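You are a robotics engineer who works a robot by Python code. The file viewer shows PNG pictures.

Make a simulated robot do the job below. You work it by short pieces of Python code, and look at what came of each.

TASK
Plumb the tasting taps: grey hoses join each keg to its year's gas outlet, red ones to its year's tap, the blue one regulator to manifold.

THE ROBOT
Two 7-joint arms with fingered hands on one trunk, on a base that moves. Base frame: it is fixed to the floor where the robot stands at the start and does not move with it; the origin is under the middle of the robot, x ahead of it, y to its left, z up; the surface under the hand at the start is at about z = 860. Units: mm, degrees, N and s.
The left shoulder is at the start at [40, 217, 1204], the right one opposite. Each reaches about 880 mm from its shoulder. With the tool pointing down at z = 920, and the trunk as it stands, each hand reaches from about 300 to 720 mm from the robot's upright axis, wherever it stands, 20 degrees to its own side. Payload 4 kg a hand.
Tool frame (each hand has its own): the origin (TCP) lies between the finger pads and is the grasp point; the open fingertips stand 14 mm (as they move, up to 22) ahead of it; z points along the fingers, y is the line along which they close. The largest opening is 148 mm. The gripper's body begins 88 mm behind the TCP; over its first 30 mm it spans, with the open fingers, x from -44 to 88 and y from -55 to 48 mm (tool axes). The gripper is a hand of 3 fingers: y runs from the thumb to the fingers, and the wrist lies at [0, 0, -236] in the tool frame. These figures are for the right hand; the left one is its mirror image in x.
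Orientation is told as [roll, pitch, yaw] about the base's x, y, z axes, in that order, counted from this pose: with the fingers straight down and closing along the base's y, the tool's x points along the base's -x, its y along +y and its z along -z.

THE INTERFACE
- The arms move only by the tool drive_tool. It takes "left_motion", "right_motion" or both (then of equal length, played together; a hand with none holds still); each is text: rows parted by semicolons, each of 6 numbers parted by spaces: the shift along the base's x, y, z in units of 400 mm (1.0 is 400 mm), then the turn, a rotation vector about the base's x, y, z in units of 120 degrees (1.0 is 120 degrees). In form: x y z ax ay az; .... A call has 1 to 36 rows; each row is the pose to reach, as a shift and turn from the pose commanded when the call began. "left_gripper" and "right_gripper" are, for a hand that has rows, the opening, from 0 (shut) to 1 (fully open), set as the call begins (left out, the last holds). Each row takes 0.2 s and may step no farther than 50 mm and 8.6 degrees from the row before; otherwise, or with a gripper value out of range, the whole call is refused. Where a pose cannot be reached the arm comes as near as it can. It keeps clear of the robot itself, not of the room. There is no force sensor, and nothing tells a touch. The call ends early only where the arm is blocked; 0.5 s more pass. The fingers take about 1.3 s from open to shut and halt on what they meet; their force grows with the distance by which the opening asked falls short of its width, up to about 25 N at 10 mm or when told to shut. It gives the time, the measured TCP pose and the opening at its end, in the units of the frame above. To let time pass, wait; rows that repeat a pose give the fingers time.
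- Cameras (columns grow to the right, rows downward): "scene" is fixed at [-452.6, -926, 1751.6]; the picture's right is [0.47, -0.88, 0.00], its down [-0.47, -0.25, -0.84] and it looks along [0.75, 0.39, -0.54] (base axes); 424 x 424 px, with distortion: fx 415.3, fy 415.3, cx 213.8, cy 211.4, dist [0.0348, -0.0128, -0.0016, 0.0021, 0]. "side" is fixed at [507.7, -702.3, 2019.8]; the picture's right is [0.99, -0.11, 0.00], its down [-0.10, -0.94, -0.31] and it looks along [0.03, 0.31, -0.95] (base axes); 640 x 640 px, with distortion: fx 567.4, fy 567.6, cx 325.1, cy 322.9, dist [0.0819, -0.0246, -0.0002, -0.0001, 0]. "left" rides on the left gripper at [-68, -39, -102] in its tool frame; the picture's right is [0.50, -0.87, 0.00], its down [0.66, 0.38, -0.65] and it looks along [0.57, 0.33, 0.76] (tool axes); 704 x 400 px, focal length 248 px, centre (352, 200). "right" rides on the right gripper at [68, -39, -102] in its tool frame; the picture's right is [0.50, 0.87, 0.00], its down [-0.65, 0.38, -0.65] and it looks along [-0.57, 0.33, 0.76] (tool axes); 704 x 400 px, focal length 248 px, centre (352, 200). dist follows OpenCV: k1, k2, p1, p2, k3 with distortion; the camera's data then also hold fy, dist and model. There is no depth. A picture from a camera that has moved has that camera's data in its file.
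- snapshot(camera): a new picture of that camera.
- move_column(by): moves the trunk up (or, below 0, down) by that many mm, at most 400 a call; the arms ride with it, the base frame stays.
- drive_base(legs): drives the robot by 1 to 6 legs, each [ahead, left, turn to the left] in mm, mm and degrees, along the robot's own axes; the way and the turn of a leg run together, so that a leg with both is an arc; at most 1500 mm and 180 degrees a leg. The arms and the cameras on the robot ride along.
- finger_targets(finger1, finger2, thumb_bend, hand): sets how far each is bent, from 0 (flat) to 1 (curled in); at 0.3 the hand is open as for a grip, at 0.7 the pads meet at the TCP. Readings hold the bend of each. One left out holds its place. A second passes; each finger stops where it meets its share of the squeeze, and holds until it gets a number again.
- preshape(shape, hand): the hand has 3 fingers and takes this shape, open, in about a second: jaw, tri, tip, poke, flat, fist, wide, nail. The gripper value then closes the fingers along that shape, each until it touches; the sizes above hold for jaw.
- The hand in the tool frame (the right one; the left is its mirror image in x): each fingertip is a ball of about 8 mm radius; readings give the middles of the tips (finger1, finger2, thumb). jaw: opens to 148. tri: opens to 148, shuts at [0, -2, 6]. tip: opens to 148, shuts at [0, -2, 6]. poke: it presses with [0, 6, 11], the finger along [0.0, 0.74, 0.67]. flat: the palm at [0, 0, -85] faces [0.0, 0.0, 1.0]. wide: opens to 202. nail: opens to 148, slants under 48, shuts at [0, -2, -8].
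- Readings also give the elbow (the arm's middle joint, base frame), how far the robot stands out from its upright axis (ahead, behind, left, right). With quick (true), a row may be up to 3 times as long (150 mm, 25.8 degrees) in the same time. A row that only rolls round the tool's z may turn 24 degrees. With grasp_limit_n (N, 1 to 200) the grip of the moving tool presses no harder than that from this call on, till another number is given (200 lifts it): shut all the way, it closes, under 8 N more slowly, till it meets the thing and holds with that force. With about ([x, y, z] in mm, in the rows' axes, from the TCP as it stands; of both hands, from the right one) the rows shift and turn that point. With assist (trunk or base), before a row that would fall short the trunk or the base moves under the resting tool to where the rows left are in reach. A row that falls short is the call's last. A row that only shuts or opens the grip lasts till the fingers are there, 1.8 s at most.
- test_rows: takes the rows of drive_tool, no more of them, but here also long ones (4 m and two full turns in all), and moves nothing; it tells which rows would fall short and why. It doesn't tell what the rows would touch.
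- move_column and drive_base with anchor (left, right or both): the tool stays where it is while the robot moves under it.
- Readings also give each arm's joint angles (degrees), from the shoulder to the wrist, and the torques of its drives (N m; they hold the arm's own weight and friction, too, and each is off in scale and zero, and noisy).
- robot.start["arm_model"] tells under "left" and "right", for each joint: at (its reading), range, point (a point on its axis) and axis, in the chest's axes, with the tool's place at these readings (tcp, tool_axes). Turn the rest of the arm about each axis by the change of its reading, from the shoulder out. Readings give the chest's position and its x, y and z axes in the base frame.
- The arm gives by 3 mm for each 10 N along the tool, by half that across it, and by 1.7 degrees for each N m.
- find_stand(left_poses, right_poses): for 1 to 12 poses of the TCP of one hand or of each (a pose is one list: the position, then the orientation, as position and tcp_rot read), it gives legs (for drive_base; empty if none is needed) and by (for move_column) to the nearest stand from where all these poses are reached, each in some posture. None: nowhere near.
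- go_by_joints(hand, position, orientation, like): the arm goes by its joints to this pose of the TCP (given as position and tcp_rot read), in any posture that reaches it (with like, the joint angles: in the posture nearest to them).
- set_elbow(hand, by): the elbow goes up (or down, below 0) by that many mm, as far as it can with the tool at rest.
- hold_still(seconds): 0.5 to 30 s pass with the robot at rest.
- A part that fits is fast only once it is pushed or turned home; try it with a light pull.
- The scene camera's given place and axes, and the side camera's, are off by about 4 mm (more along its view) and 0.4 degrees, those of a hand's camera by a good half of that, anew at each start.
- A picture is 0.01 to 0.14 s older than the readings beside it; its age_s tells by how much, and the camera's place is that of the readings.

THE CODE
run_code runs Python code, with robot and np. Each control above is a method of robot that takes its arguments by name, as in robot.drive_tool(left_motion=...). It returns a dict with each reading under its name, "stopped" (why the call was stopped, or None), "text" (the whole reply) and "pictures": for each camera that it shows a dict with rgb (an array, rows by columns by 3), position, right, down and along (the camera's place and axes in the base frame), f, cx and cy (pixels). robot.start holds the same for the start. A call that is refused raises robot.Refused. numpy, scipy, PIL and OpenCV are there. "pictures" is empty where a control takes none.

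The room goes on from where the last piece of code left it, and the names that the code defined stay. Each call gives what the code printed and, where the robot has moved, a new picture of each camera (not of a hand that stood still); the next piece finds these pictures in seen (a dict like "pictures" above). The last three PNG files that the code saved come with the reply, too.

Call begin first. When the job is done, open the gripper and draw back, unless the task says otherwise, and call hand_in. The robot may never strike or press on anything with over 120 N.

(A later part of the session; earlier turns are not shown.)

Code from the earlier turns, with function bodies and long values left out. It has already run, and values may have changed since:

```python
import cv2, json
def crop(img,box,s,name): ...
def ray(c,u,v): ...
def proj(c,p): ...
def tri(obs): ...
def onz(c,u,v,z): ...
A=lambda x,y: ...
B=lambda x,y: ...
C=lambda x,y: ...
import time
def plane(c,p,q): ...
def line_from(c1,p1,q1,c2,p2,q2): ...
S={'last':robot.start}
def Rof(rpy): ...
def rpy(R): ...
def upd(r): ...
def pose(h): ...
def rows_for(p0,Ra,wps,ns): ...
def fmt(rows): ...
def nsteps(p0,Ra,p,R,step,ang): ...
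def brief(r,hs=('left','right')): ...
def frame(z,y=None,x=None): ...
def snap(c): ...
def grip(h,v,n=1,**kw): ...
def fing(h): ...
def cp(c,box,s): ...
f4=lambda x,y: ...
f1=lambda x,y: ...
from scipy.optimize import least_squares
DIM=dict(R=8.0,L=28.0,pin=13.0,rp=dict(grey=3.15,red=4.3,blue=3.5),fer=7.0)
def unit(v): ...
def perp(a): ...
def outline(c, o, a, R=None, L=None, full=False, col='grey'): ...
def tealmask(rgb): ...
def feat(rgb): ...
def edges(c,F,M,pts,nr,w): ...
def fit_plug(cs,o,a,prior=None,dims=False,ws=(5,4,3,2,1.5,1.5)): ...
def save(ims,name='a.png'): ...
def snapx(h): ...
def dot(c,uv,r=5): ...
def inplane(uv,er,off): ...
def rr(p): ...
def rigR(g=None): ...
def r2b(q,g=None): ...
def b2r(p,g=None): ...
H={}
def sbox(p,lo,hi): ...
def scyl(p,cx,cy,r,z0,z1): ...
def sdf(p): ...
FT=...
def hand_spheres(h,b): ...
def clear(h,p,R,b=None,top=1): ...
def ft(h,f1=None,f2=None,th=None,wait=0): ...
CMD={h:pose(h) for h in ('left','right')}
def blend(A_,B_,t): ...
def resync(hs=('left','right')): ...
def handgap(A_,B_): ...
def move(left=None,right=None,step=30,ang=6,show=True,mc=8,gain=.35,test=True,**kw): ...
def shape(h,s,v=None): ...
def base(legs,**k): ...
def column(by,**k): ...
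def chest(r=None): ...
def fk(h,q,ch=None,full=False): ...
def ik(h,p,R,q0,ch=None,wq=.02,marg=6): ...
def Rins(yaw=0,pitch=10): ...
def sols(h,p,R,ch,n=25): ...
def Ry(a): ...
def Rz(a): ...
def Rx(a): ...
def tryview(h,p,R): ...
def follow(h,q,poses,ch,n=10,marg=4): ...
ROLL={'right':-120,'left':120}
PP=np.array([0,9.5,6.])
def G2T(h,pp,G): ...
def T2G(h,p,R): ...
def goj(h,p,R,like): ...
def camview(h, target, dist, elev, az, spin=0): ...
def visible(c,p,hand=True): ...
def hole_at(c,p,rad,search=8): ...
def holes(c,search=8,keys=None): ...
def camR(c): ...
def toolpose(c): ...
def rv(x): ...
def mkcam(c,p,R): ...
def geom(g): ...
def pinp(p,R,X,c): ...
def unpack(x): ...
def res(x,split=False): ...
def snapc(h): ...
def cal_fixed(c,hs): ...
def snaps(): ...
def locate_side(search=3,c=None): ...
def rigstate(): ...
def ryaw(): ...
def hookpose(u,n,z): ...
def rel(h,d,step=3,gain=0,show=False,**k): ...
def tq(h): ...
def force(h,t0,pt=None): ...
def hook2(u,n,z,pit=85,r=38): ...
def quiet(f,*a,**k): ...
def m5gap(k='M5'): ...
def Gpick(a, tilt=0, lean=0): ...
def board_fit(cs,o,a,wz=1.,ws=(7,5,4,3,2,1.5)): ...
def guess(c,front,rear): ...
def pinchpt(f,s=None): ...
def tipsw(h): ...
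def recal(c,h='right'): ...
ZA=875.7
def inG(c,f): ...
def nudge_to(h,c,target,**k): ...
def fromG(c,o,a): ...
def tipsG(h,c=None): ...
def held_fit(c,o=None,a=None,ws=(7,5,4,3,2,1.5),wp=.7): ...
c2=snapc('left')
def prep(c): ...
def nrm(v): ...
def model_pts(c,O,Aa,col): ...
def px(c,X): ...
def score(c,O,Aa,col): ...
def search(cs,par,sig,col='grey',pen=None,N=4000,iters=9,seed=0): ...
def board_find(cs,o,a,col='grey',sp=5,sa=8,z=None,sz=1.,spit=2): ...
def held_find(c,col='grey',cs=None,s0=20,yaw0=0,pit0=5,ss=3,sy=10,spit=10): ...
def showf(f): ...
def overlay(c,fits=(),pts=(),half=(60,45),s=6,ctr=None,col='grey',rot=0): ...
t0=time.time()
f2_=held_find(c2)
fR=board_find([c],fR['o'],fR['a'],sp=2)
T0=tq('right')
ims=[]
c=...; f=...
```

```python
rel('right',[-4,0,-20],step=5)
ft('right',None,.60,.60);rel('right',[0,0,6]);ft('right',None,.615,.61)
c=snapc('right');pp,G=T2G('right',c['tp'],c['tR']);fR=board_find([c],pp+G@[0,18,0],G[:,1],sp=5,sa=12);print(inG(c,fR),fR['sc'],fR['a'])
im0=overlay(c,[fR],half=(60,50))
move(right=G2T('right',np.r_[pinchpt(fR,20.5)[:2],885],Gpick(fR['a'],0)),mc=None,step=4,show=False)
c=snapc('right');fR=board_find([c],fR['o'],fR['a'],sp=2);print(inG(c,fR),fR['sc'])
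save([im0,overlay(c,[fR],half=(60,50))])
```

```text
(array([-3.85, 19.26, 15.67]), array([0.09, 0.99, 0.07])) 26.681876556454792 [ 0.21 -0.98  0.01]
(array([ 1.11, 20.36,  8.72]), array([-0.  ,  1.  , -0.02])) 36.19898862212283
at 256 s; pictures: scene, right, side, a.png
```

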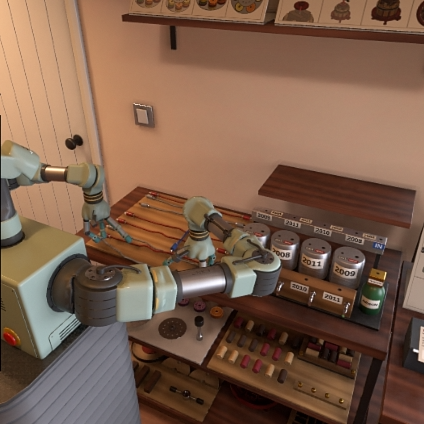

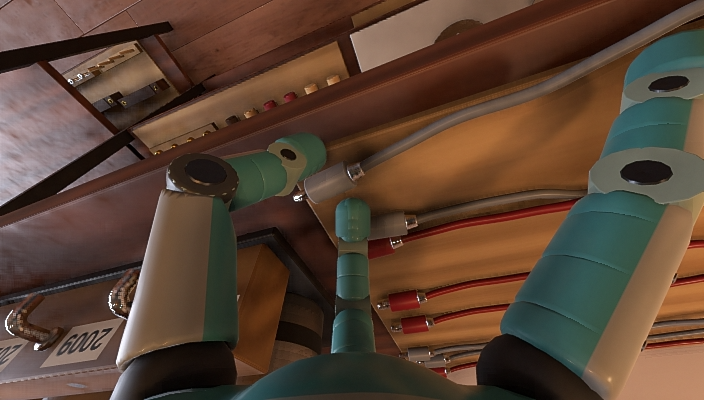

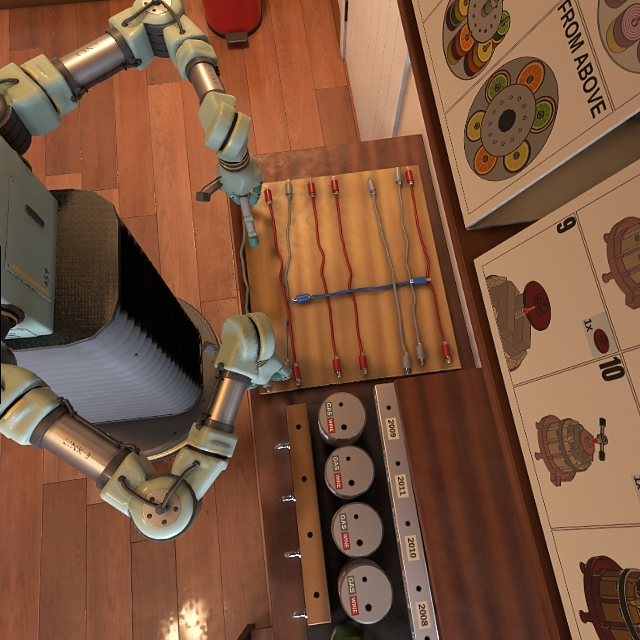

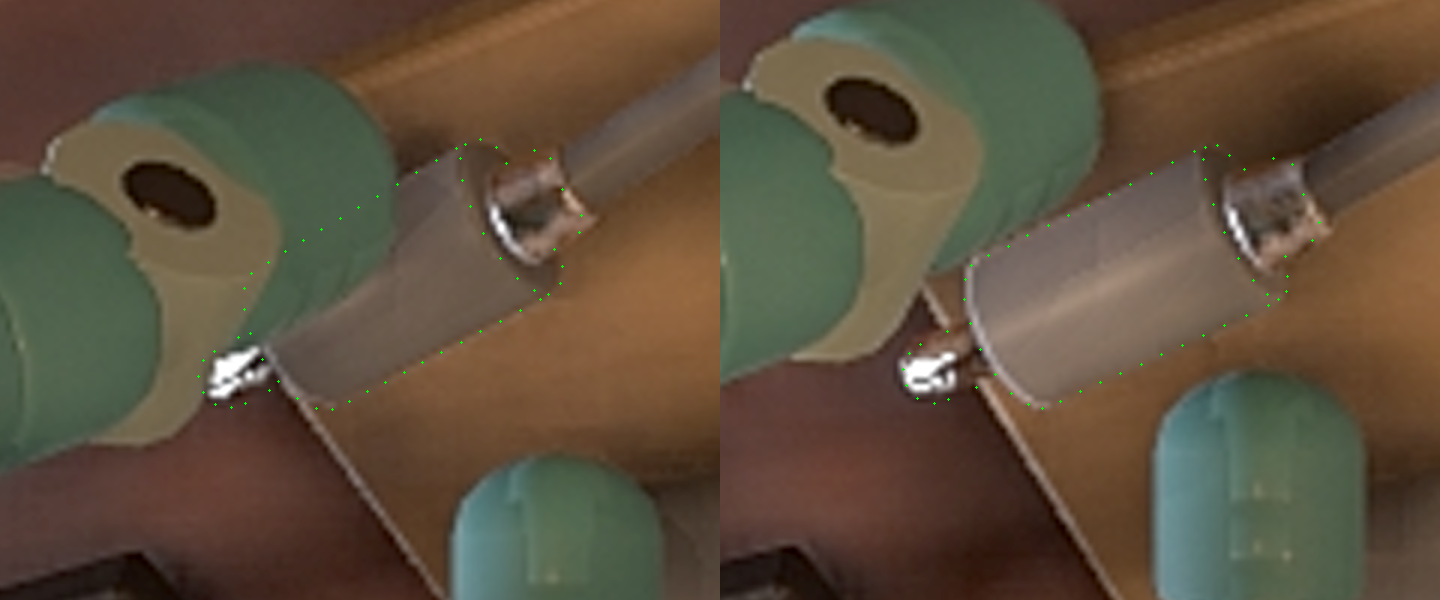

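```python
def touch_down(h,first,fmax=2.5,step=1.5,n=7):
    quiet(rel,h,[0,0,-first]);T0=tq(h)
    for i in range(n):
        quiet(rel,h,[0,0,-step]);F=force(h,T0)
        if F[2]>fmax: break
    print('touch',i,'cmd z',round(T2G(h,*CMD[h])[0][2],1),'tips z',tipsw(h)[1:,2],'F',F);return F
pp,G=T2G('right',c['tp'],c['tR']);d=pinchpt(fR,20.5)-pp;rel('right',[d[0],d[1],0])
touch_down('right',3)
for f2,th in ((.645,.635),(.72,.655),(None,.675)):
    ft('right',None,f2,th,wait=.5);print(tipsG('right')[1:].round(1).tolist(),S['last']['right_bend'])
rel('right',[0,3,25],step=5);print(tipsG('right')[1:].round(1).tolist())
c=snapc('right');f=held_find(c);showf(f)
save([overlay(c,[f],half=(60,50))])
```

```text
touch 3 cmd z 876.0 tips z [879.54 877.31] F [0.36 1.02 4.11]
[[15.8, -0.1, -0.9], [-18.5, 1.1, 0.6]] [0.01, 0.64, 0.64]
[[10.1, -5.8, 1.5], [-18.1, 0.7, 1.0]] [0.01, 0.67, 0.65]
[[14.2, -8.8, 3.4], [-11.9, -1.8, 3.2]] [0.01, 0.66, 0.69]
[[16.6, -5.9, 3.4], [-9.9, -3.9, -1.4]]
og [ 2.95 13.67  1.69] ag [ 0.03  1.   -0.09] s 18.6 x [ -0.96   2.48  -1.41  -2.71 -10.02] score 22.6
at 267 s; pictures: scene, right, side, a.png
```

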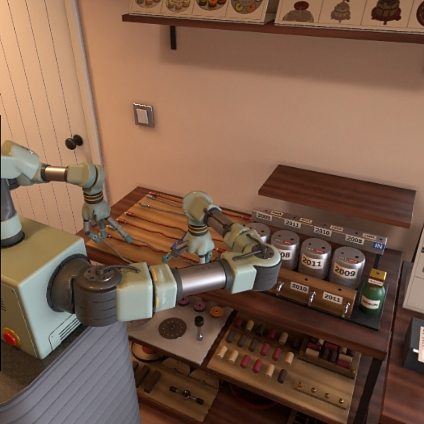

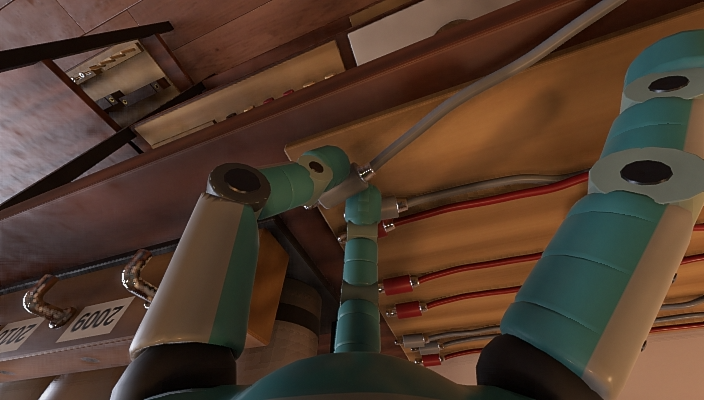

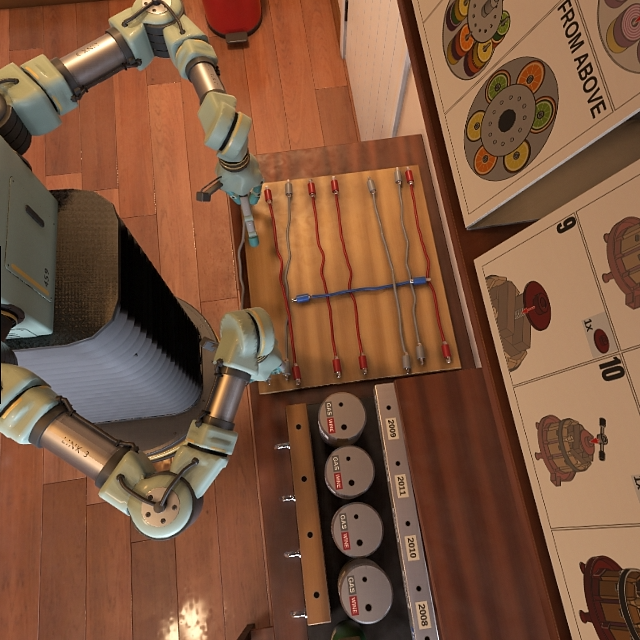

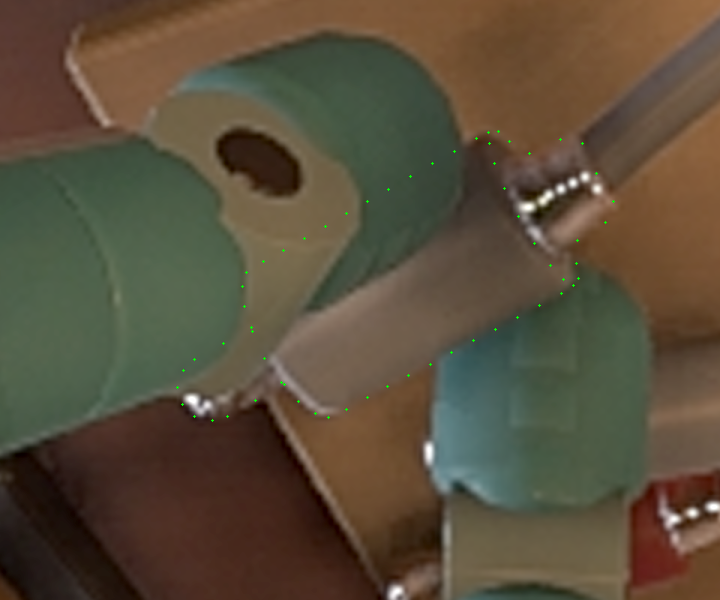

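```python
def gp(h): return T2G(h,*CMD[h])
def gmove(left=None,right=None,**k):
    a={}
    for h,t in (('left',left),('right',right)):
        if t is not None: pp,G=gp(h);a[h]=G2T(h,pp if t[0] is None else t[0],G if t[1] is None else t[1])
    return move(**a,**k)
gmove(left=([440,-50,1020],Gpick([0,1,0])),right=([440,-400,1020],Gpick([0,-1,0])),step=15)
gmove(left=([500,-75,1100],Rins(-25,20)),right=([500,-355,1100],Rins(25,20)),ang=5)
ims=[]
for h in ('left','right'):
    c=snapc(h);f=held_find(c);showf(f);print(tipsG(h)[1:].round(1).tolist());ims.append(overlay(c,[f],half=(60,50)))
save(ims)
```

```text
left [ 439.8  -59.5 1026.6] [   0.4    0.1 -119.8] gap 105.3 q [ 103   33  -87  100  144 -121   79] elb [ 300  182 1220]
right [ 439.9 -392.  1025.1] [  0.   0. -60.] gap 105.2 q [ 103   38  -86  101  144 -123   78] elb [ 291 -626 1216]
left [ 498.4  -75.1 1111.4] [ 54.3 -54.8 -84.5] gap 105.4 q [ 76  51 -61 136  61 -81 143] elb [ 230  274 1102]
right [ 497.3 -356.6 1111.5] [ 54.4  54.7 -95.6] gap 105.2 q [ 76  53 -60 136  62 -81 142] elb [ 228 -705 1100]
og [-9.6  13.55  1.09] ag [-0.32  0.94 -0.09] s 21.4 x [  0.23   2.23   1.41  -4.88 -10.24] score 21.6
[[-14.9, -9.7, 2.4], [9.1, -3.7, -0.7]]
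og [ 3.94 14.72  2.18] ag [ 0.04  0.99 -0.15] s 19.8 x [ -0.3    4.16  -0.16  -1.81 -13.5 ] score 23.9
[[16.6, -5.9, 3.4], [-9.9, -3.9, -1.4]]
at 273 s; pictures: scene, right, left, side, a.png
```

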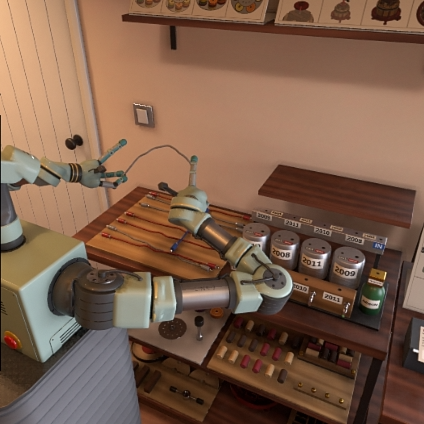

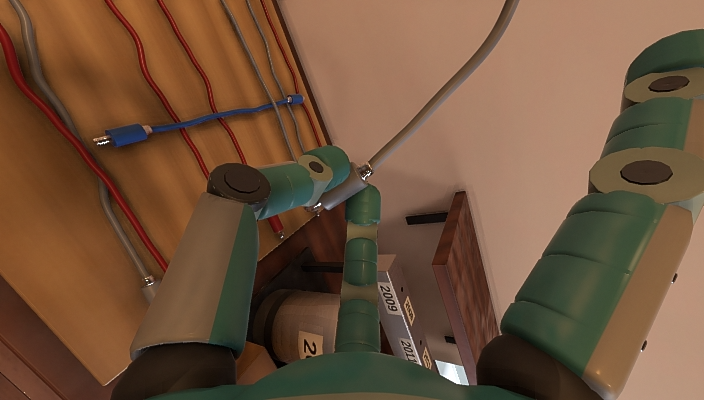

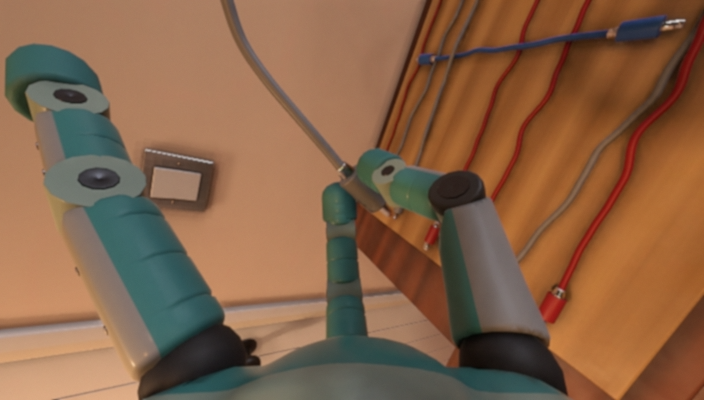

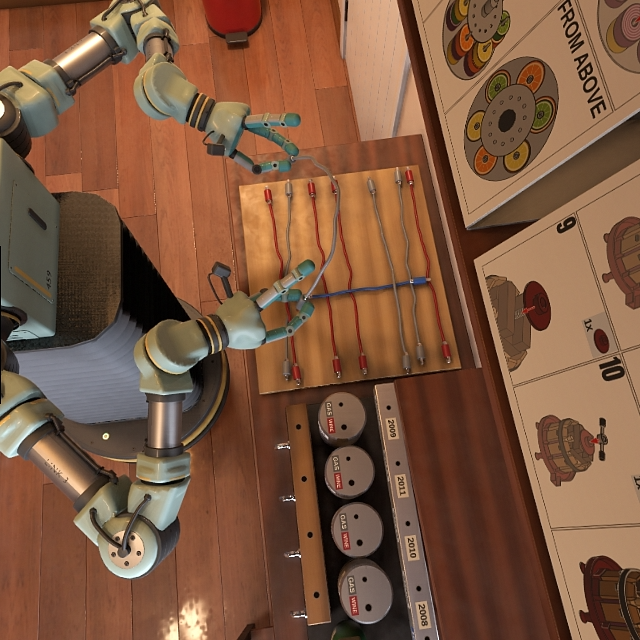

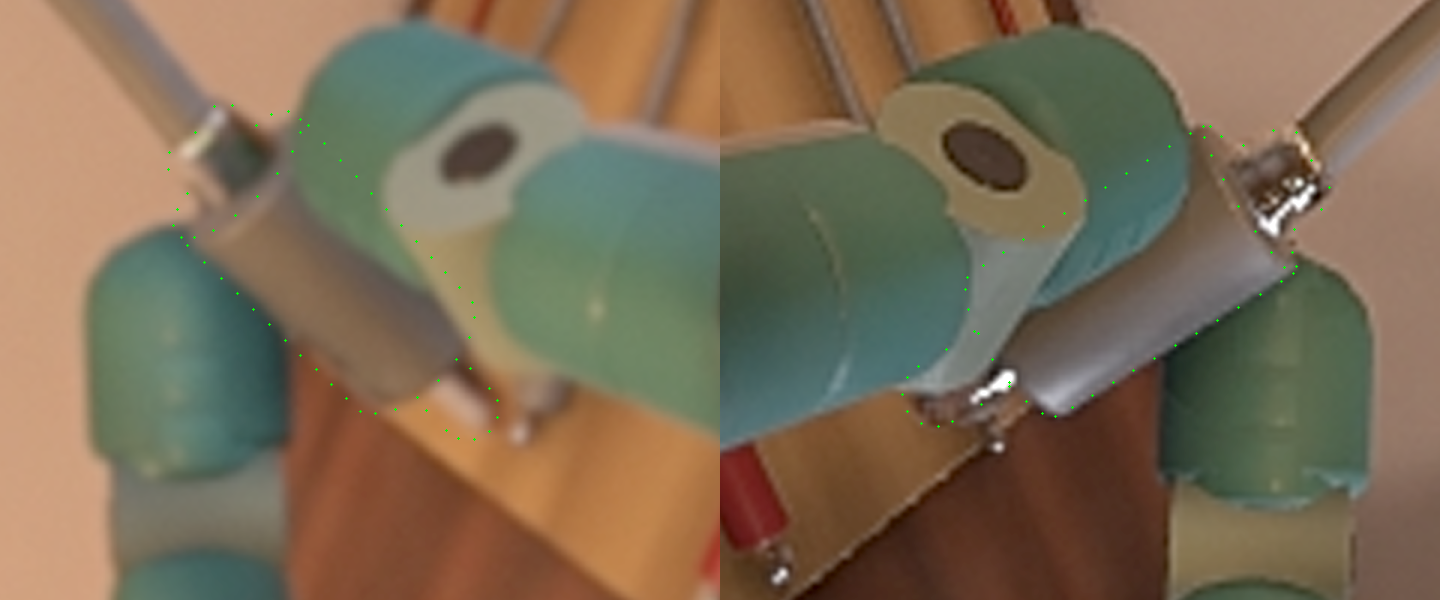

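```python
HELD={}
for h in ('left','right'):
    f=held_find(snapc(h));HELD[h]=dict(og=f['og'],ag=f['ag'])
base([[-50,-480,0]])
def pnp(c,search=5,quiet_=False):
    hs=holes(c,search=search)
    if not hs: print('no holes');c['d']=np.zeros(3);return c
    X=r2b(np.array([H[k] for k in hs]));uv=np.array(list(hs.values()))
    def mk(x):
        Q=rv(x[3:]);return mkcam(c,c['tp']+x[:3]+Q@(c['position']-c['tp']),Q@camR(c)),Q
    def f(x):
        r=((px(mk(x)[0],X)-uv)/.3).ravel();return np.r_[np.sign(r)*np.sqrt(2*np.log1p(r**2/2)),x[:3]/1.5,x[3:]/.2]
    x0=least_squares(lambda x:np.r_[((px(mk(x)[0],X)-uv)/1.5).ravel(),x[:3]/1.5,x[3:]/.2],np.zeros(6),loss='soft_l1').x
    s=least_squares(f,x0);d,Q=mk(s.x);d['tp']=c['tp']+s.x[:3];d['tR']=Q@c['tR'];d['d']=s.x[:3];d['holes']=hs
    e=np.linalg.norm(px(d,X)-uv,axis=1);d['nh']=int((e<1).sum())
    if not quiet_: print('pnp',dict(zip(hs,e.round(1).tolist())),'shift',s.x[:3])
    return d
def tip_g(h): return HELD[h]['og']+HELD[h]['ag']*DIM['pin']
def Gins(h,yaw,pitch):
    # roll the hand so that the plug lies in the upright plane
    ag=HELD[h]['ag'];return Rins(yaw,pitch)@Rz(np.degrees(np.arctan2(ag[0],ag[1])))
def at_tip(h,P_,G): return np.array(P_,float)-G@tip_g(h),G
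G1=r2b(H['G1']);print(G1,r2b(H['M3']))
GL=Gins('left',-25,8);print(GL@HELD['left']['ag'])
gmove(left=at_tip('left',G1+[0,0,25],GL),right=([540,-790,1105],Rins(25,10)),ang=4,step=15)
c=pnp(snapc('left'));f=held_find(c);showf(f)
save([overlay(c,[f],pts=[G1],half=(90,70),s=5)])
```

```text
base [-93.7, -690.5, 0.7] None
[ 553.51 -522.16 1008.03] [ 639.28 -730.5  1033.4 ]
[-0.2   0.09 -0.98]
left [ 553.4 -520.7 1069.8] [ 54.4 -76.2 -80.2] gap 105.4 q [ 58  48 -52 115  36 -49 140] elb [ 170 -218 1018]
right [ 537.5 -789.9 1116.1] [ 70.3  58.7 -82.2] gap 105.2 q [ 69  42 -58 121  42 -69 135] elb [  222 -1130  1055]
pnp {'T1': 0.1, 'G1': 0.1, 'M1': 0.1, 'G2': 0.1, 'W2': 0.1, 'M2': 0.0} shift [-0.38  2.03  0.2 ]
og [-10.42  12.79   0.61] ag [-0.38  0.92 -0.13] s 21.1 x [  0.46   2.46   1.09  -8.3  -12.2 ] score 18.8
at 279 s; pictures: scene, right, left, side, a.png
```

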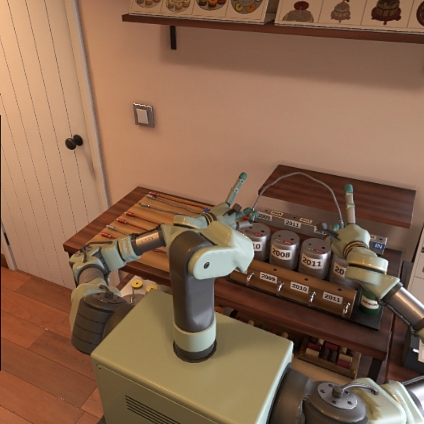

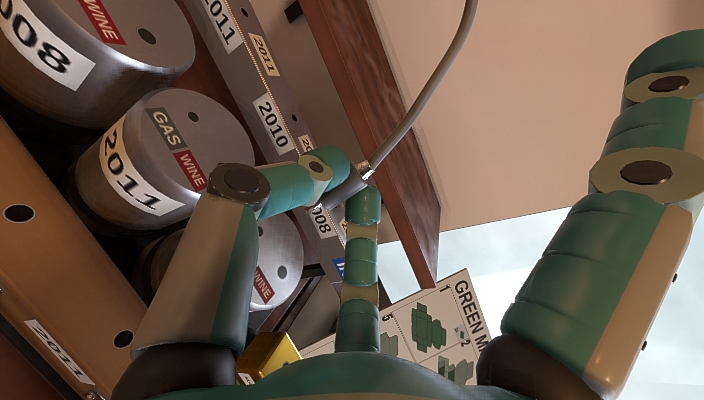

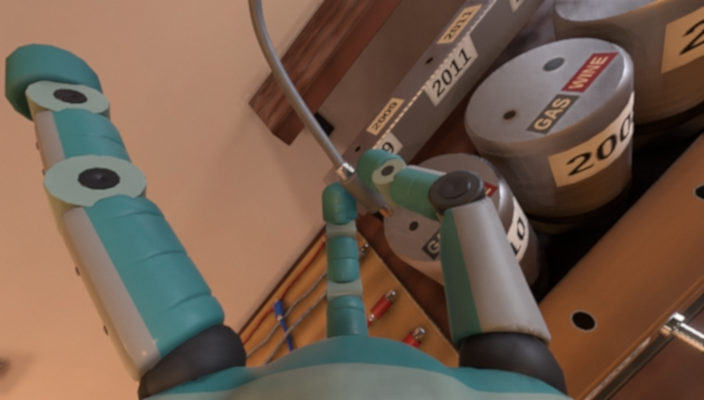

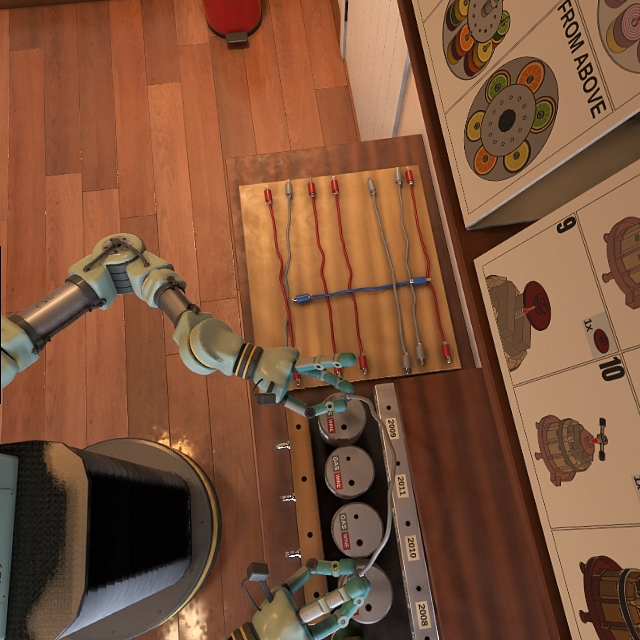

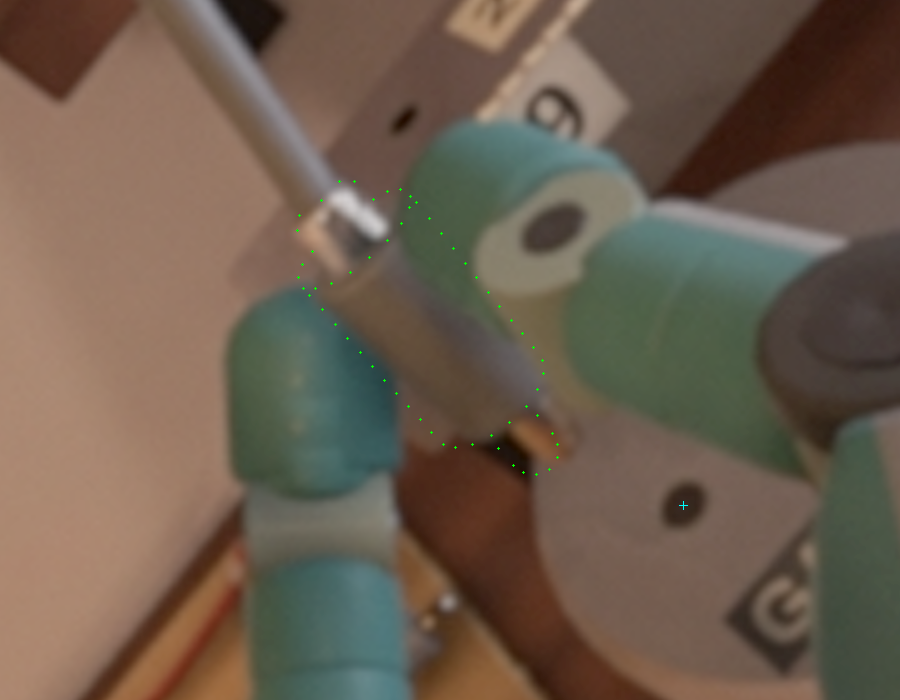

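```python
def near_mask(c):
    h=c['h'];t=np.array(c['tips'][2]);r=np.hypot(t[0],t[1]);rr_=FT[1:5,5][::-1]
    v=[np.interp(r,rr_,FT[1:5,j][::-1]) for j in range(1,5)]
    J=np.array([[t[0],t[1],t[2],8.3],[0,-v[2],v[3],11.5],[0,-v[0],v[1],12],[0,-36,-88,13]]);m=np.zeros(c['rgb'].shape[:2],np.uint8)
    for j in range(2):
        for s in np.linspace(0,1,12):
            q=J[j]*(1-s)+J[j+1]*s;w=c['tR']@q[:3]+c['tp'];u=px(c,w);cv2.circle(m,(int(round(u[0])),int(round(u[1]))),int(round(q[3]*c['f']/((w-c['position'])@c['along']))),1,-1)
    return m
def score(c,O,Aa,col):
    prep(c)
    if 'NM' not in c: c['NM']=near_mask(c) if 'tips' in c else np.zeros(c['rgb'].shape[:2],np.uint8);c['GT']=c['GT'].astype(np.float32)
    X,T,W=model_pts(c,O,Aa,col);u=px(c,X);t=nrm(px(c,X+T*.2)-u)
    u32=u.astype(np.float32);g=cv2.remap(c['GT'],u32[...,0],u32[...,1],cv2.INTER_LINEAR);m=cv2.remap(c['NM'],u32[...,0],u32[...,1],cv2.INTER_NEAREST)>0
    gn=np.sqrt(np.maximum(0,g[...,0]*t[...,1]**2-2*g[...,1]*t[...,0]*t[...,1]+g[...,2]*t[...,0]**2));gt=np.sqrt(np.maximum(0,g[...,0]*t[...,0]**2+2*g[...,1]*t[...,0]*t[...,1]+g[...,2]*t[...,1]**2))
    e=np.maximum(gn-gt,0);v=e/(e+.08);v=np.where(m,.25,v)
    return (v*W).sum(1)
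def same_pose(c,ref):
    d=mkcam(c,ref['position'],camR(ref));d['tp'],d['tR']=ref['tp'],ref['tR'];return d
def hfit(cs,col='grey',**k):
    f=held_find(cs[-1],col,cs=[same_pose(c,cs[-1]) for c in cs],**k);f['tip']=f['og']+f['ag']*DIM['pin'];return f
HV=[c]
rel('left',[0,0,-12],step=4);c=pnp(snapc('left'));HV.append(c)
rel('left',[0,0,-6],step=4);c=pnp(snapc('left'));HV.append(c)
for k in HV: f=hfit([k]);showf(f);print('   tip',f['tip'])
f=hfit(HV);showf(f);print('   tip',f['tip'])
im=c.copy();im['rgb']=np.where(near_mask(c)[...,None]>0,(c['rgb']*.8).astype(np.uint8),c['rgb'])
save([overlay(im,[f],pts=[G1],half=(45,45),s=8),overlay(c,[],pts=[G1],ctr=proj(c,f['o']),half=(35,45),s=8)])
print(f['o']+f['a']*13-G1,f['a'])
```

```text
pnp {'T1': 0.1, 'G1': 0.1, 'M1': 0.1, 'G2': 0.2, 'W2': 3.0, 'M2': 0.1} shift [ 0.24  2.04 -0.45]
pnp {'T1': 0.2, 'G1': 0.4, 'M1': 0.1, 'G2': 0.1, 'W2': 2.3, 'M2': 0.2} shift [-0.13  2.43 -0.11]
og [-8.13 13.9   0.38] ag [-0.29  0.95 -0.13] s 21.4 x [  1.11   2.51   1.44  -3.19 -12.61] score 18.3
   tip [-11.95  26.2   -1.35]
og [-9.33 14.75  2.17] ag [-0.33  0.94 -0.04] s 22.4 x [ 0.93  2.28  2.44 -5.01 -7.17] score 20.4
   tip [-13.57  27.03   1.68]
og [-9.37 14.89  2.02] ag [-0.32  0.95 -0.03] s 22.6 x [ 0.68  2.03  2.56 -4.36 -6.97] score 19.6
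   tip [-13.47  27.22   1.57]
og [-9.77 15.35  2.91] ag [-0.31  0.95 -0.06] s 23.1 x [ 0.38  3.38  3.13 -4.19 -8.17] score 19.8
   tip [-13.83  27.68   2.19]
[1.54 2.2  4.04] [-0.18  0.07 -0.98]
at 281 s; pictures: scene, left, side, a.png
```

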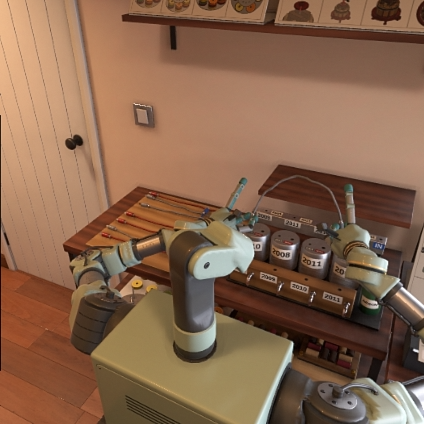

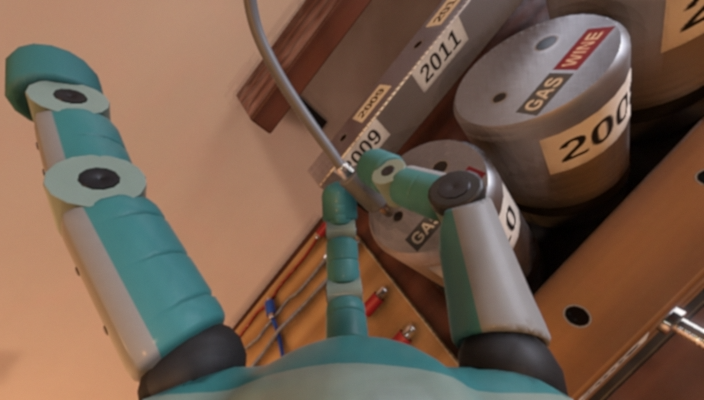

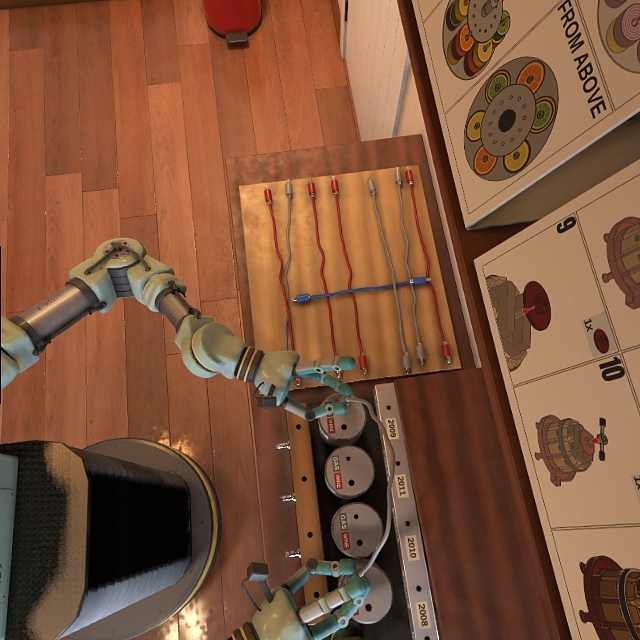

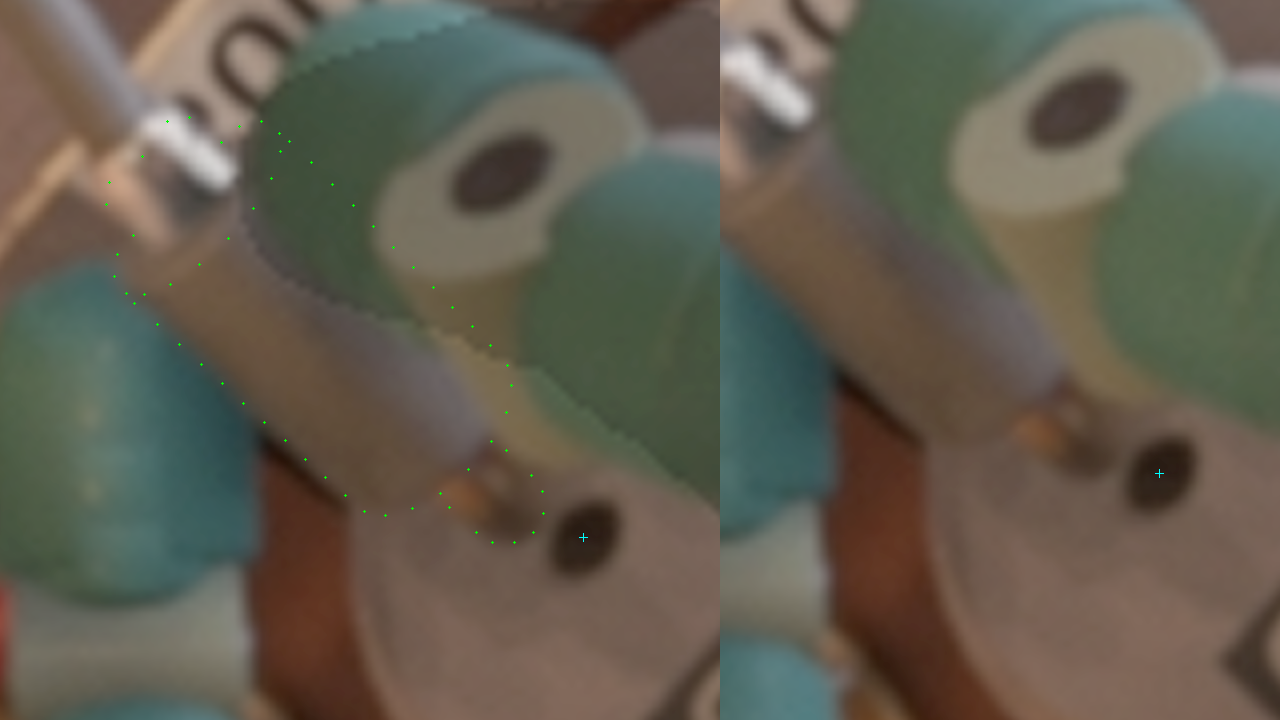

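```python
HELD['left']=dict(og=np.array([-9.2,14.8,2.0]),ag=unit([-.31,.95,-.06]))
def tipw(h,c):
    pp,G=T2G(h,c['tp'],c['tR']);return pp+G@tip_g(h),G@HELD[h]['ag']
t,a=tipw('left',c);d=G1-(t-3.15*a);print(t-G1,d)
rel('left',[d[0],d[1],0]);rel('left',[0,0,-1]);T0=tq('left');zz=t[2]-G1[2]-1
def tipT_(h): return Rz(ROLL[h]).T@(PP+tip_g(h))
for i in range(12):
    quiet(rel,'left',[0,0,-1]);zz-=1;F=force('left',T0,tipT_('left'));print(round(zz,1),F,tipsG('left')[1:].round(1).tolist())
    if np.linalg.norm(F)>2.5: break
c=pnp(snapc('left'));print(tipw('left',c)[0]-G1)
save([overlay(c,[],pts=[G1],half=(60,45),s=8)])
```

```text
[0.59 2.2  4.88] [-1.17 -1.98 -7.96]
2.9 [-1.    0.7   0.12] [[-14.9, -9.7, 2.4], [9.1, -3.7, -0.7]]
1.9 [0.57 0.25 0.07] [[-14.9, -9.7, 2.4], [9.1, -3.7, -0.7]]
0.9 [ 0.62  0.1  -0.29] [[-14.9, -9.7, 2.4], [9.1, -3.7, -0.7]]
-0.1 [ 0.37 -0.08 -0.18] [[-14.9, -9.7, 2.4], [9.1, -3.7, -0.7]]
-1.1 [-0.68  0.55 -0.07] [[-14.9, -9.7, 2.4], [9.1, -3.7, -0.7]]
-2.1 [ 1.13 -0.23 -0.29] [[-14.9, -9.7, 2.4], [9.1, -3.7, -0.7]]
-3.1 [ 2.68 -0.79  0.64] [[-14.9, -9.7, 2.4], [9.1, -3.7, -0.7]]
pnp {'T1': 0.1, 'G1': 1.8, 'M1': 0.0, 'G2': 0.1, 'M2': 0.1} shift [-0.02  2.23 -0.79]
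[ 0.25  0.11 -3.18]
at 286 s; pictures: scene, left, side, a.png
```

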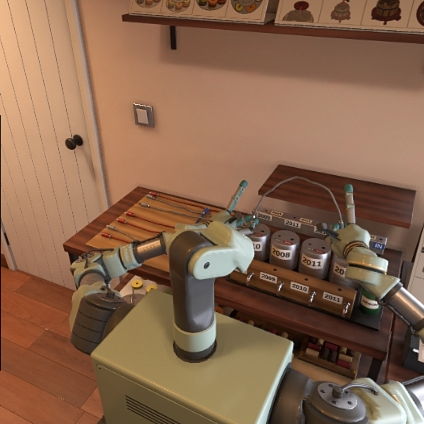

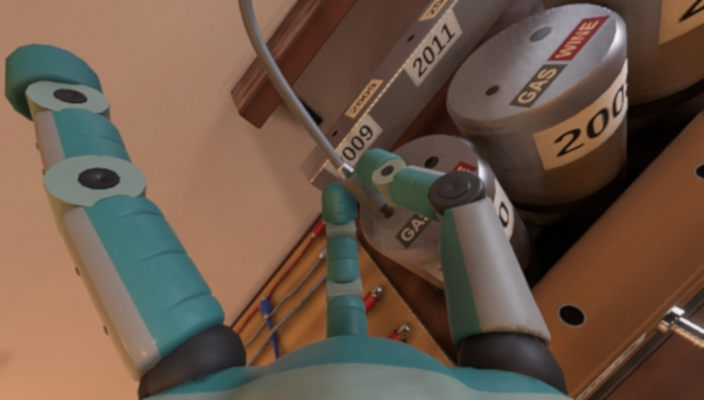

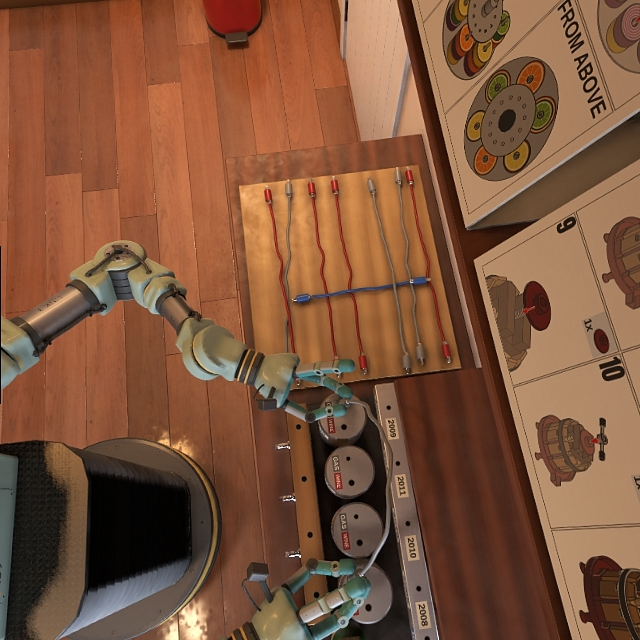

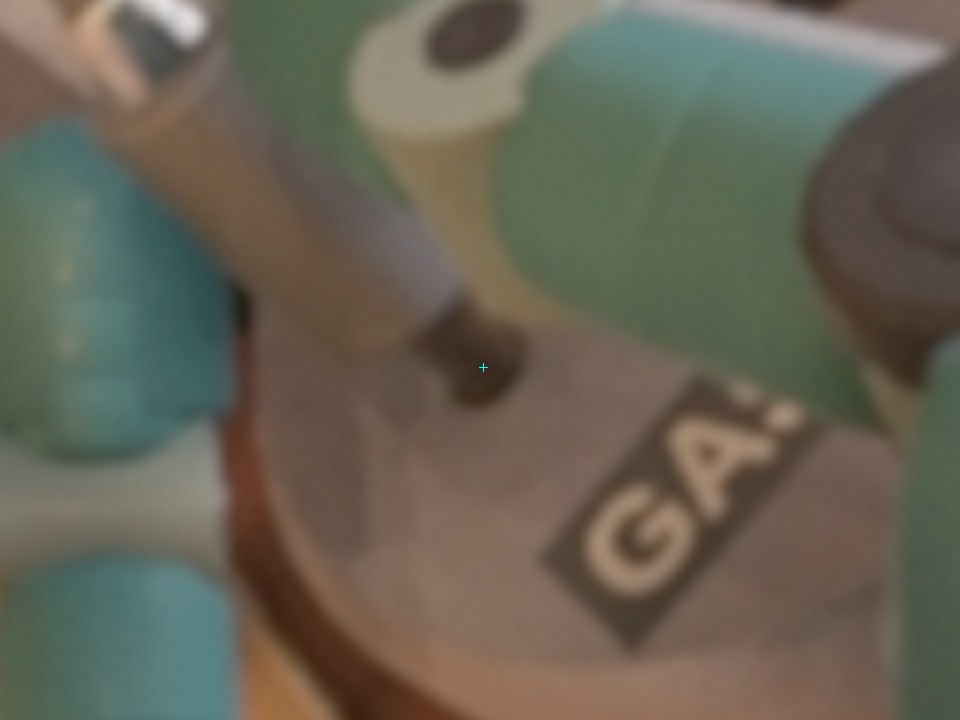

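```python
def rep(h,T0,tag=''):
    F=force(h,T0,tipT_(h));print(tag,'F',F,'lag',pose(h)[0]-CMD[h][0],tipsG(h)[1:].round(1).tolist());return F
quiet(rel,'left',[0,0,-1.5]);rep('left',T0,'down')
for i in range(3):
    quiet(rel,'left',[-1.8,.7,-.5]);rep('left',T0,'over')
c=pnp(snapc('left'));f=hfit([c]);showf(f);print(f['a'],f['o']-G1);im0=overlay(c,[f],pts=[G1],half=(50,45),s=7)
def pivot(h,G,**k):
    pp,G0=gp(h);m=tipsG(h)[1:].mean(0);P_=pp+G0@m;return quiet(gmove,**{h:(P_-G@m,G)},mc=None,gain=0,test=False,ang=2.5,**k)
pivot('left',Gins('left',-25,18));rep('left',T0,'pitch')
c=pnp(snapc('left'));f=hfit([c],pit0=10);showf(f);print(f['a'],f['o']-G1)
save([im0,overlay(c,[f],pts=[G1],half=(50,45),s=7)])
```

```text
down F [-0.17  0.52  2.06] lag [0.74 0.36 2.06] [[-14.9, -9.7, 2.4], [9.1, -3.7, -0.7]]
over F [ 2.58 -0.79  2.13] lag [ 0.04 -0.04  1.56] [[-15.1, -11.8, 2.1], [9.1, -3.7, -0.7]]
over F [ 2.04 -0.61  2.99] lag [-0.76  0.36  0.66] [[-15.1, -11.9, 0.7], [9.1, -3.7, -0.7]]
over F [ 3.71 -1.25  2.18] lag [ 0.34 -1.24  2.26] [[-15.1, -11.9, 0.7], [9.1, -3.7, -0.7]]
pnp {'G1': 1.0, 'M1': 0.6, 'G2': 0.5, 'M2': 0.2} shift [ 0.54  1.87 -1.18]
og [-9.94 12.93  6.  ] ag [-0.36  0.92  0.13] s 22.1 x [ 1.13  3.15  2.05 -2.72  2.6 ] score 18.1
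[ 0.02  0.04 -1.  ] [ 2.42 -0.42  8.33]
pitch F [-0.9   0.51  2.7 ] lag [-0.55 -1.23  1.37] [[-14.4, -10.8, 1.3], [9.1, -3.7, -0.7]]
pnp {'M1': 0.1, 'T2': 0.1, 'G2': 0.3, 'W2': 0.7, 'M2': 0.1} shift [-0.33  2.7  -0.51]
og [-9.26 10.8   9.76] ag [-0.37  0.88  0.29] s 20.1 x [ 0.85  3.72  0.12 -5.86  6.77] score 17.8
[ 0.02  0.08 -1.  ] [1.51 0.45 8.98]
at 290 s; pictures: scene, left, side, a.png
```

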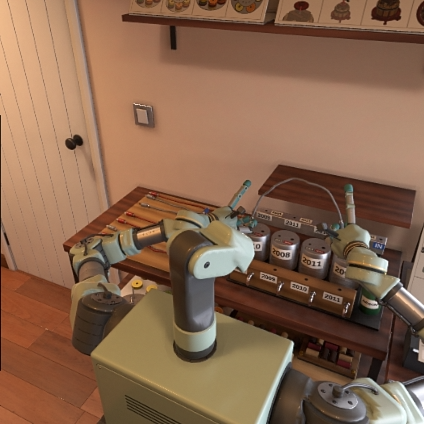

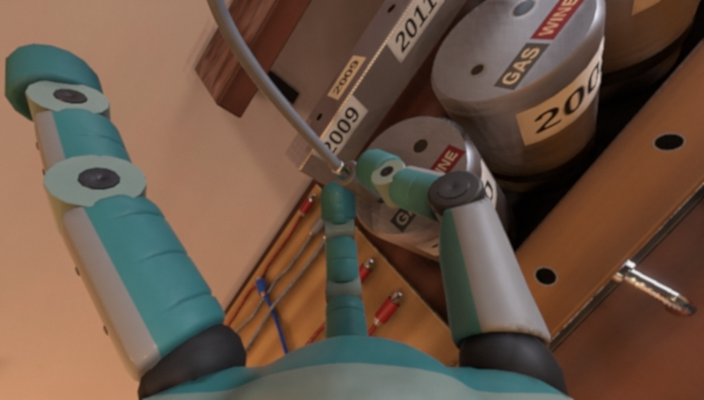

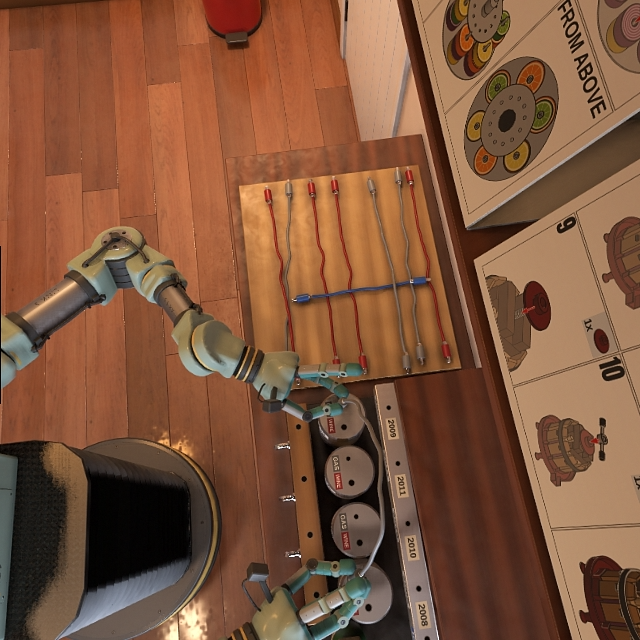

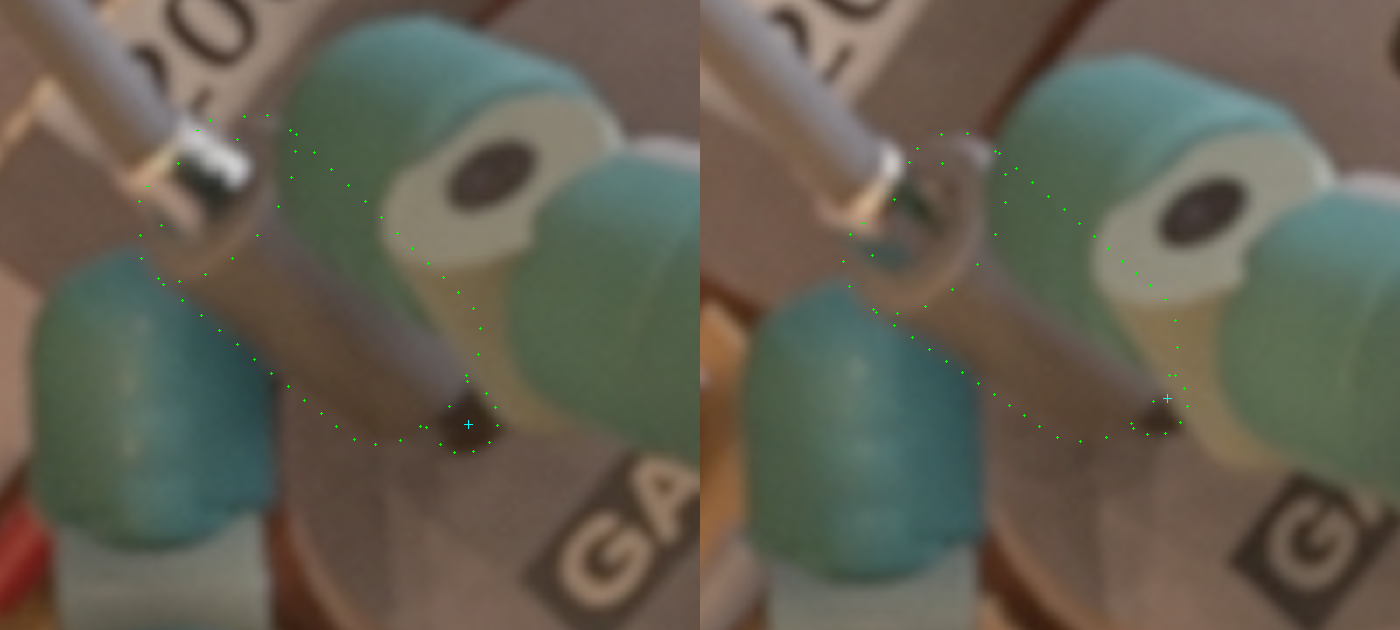

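```python
HELD['left']=dict(og=f['og'],ag=f['ag'])
for i in range(12):
    quiet(rel,'left',[0,0,-1.5]);F=rep('left',T0,round(-1.5*(i+1),1))
    if F[2]>14: break
c=pnp(snapc('left'));f=hfit([c],pit0=15);showf(f);print(f['a'],f['o']-G1)
save([overlay(c,[f],pts=[G1],half=(50,45),s=7),overlay(c,[],pts=[G1],ctr=proj(c,f['o']-8*f['a']),half=(50,45),s=7)])
```

```text
-1.5 F [-1.11  0.3   3.18] lag [-0.65 -1.33  2.67] [[-14.4, -10.8, 1.3], [9.1, -3.7, -0.7]]
-3.0 F [ 0.08 -0.06  3.99] lag [-1.15 -0.23  3.67] [[-14.0, -12.0, 1.2], [9.1, -3.7, -0.7]]
-4.5 F [-0.09 -0.15  3.99] lag [-0.65 -0.93  3.07] [[-14.0, -12.0, 1.2], [9.1, -3.7, -0.7]]
-6.0 F [-1.77  0.11  5.5 ] lag [-2.25  0.67  3.37] [[-14.0, -12.0, 1.2], [8.3, -4.1, -0.7]]
-7.5 F [-3.28  0.94  5.99] lag [-2.25  0.87  4.57] [[-13.0, -13.1, 0.4], [8.3, -4.1, -0.7]]
-9.0 F [-0.69 -0.46  6.08] lag [-2.25 -0.03  5.67] [[-13.0, -13.1, 0.4], [8.3, -4.1, -0.7]]
-10.5 F [-1.66 -0.06  6.64] lag [-2.25  1.27  6.07] [[-13.0, -12.8, 0.3], [8.3, -4.1, -0.7]]
-12.0 F [-3.62  0.49  7.64] lag [-2.05  1.27  7.07] [[-13.0, -12.8, 0.3], [8.8, -4.6, -0.9]]
-13.5 F [-4.31  0.9   8.25] lag [-0.45  1.47  7.97] [[-11.9, -14.2, 0.1], [8.8, -4.6, -0.9]]
-15.0 F [-2.29  0.02  8.6 ] lag [-2.05  1.17  7.57] [[-12.0, -15.4, -0.9], [8.8, -4.6, -0.9]]
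-16.5 F [-2.51  0.71  9.11] lag [-2.45  1.27  6.07] [[-11.9, -15.5, -1.0], [7.6, -4.2, -1.1]]
-18.0 F [-3.37  0.85  9.43] lag [-2.25 -0.03  7.27] [[-11.9, -15.5, -1.0], [7.6, -4.2, -1.1]]
pnp {'W1': 0.1, 'M1': 0.0, 'T2': 0.0, 'G2': 0.1} shift [-0.34  2.66 -0.89]
og [-6.58  3.24 11.35] ag [-0.42  0.81  0.4 ] s 14.8 x [ 2.11  6.5  -5.23  2.58  8.59] score 13.9
[ 0.16  0.09 -0.98] [ 2.6  -1.25  4.49]
at 296 s; pictures: scene, left, side, a.png
```

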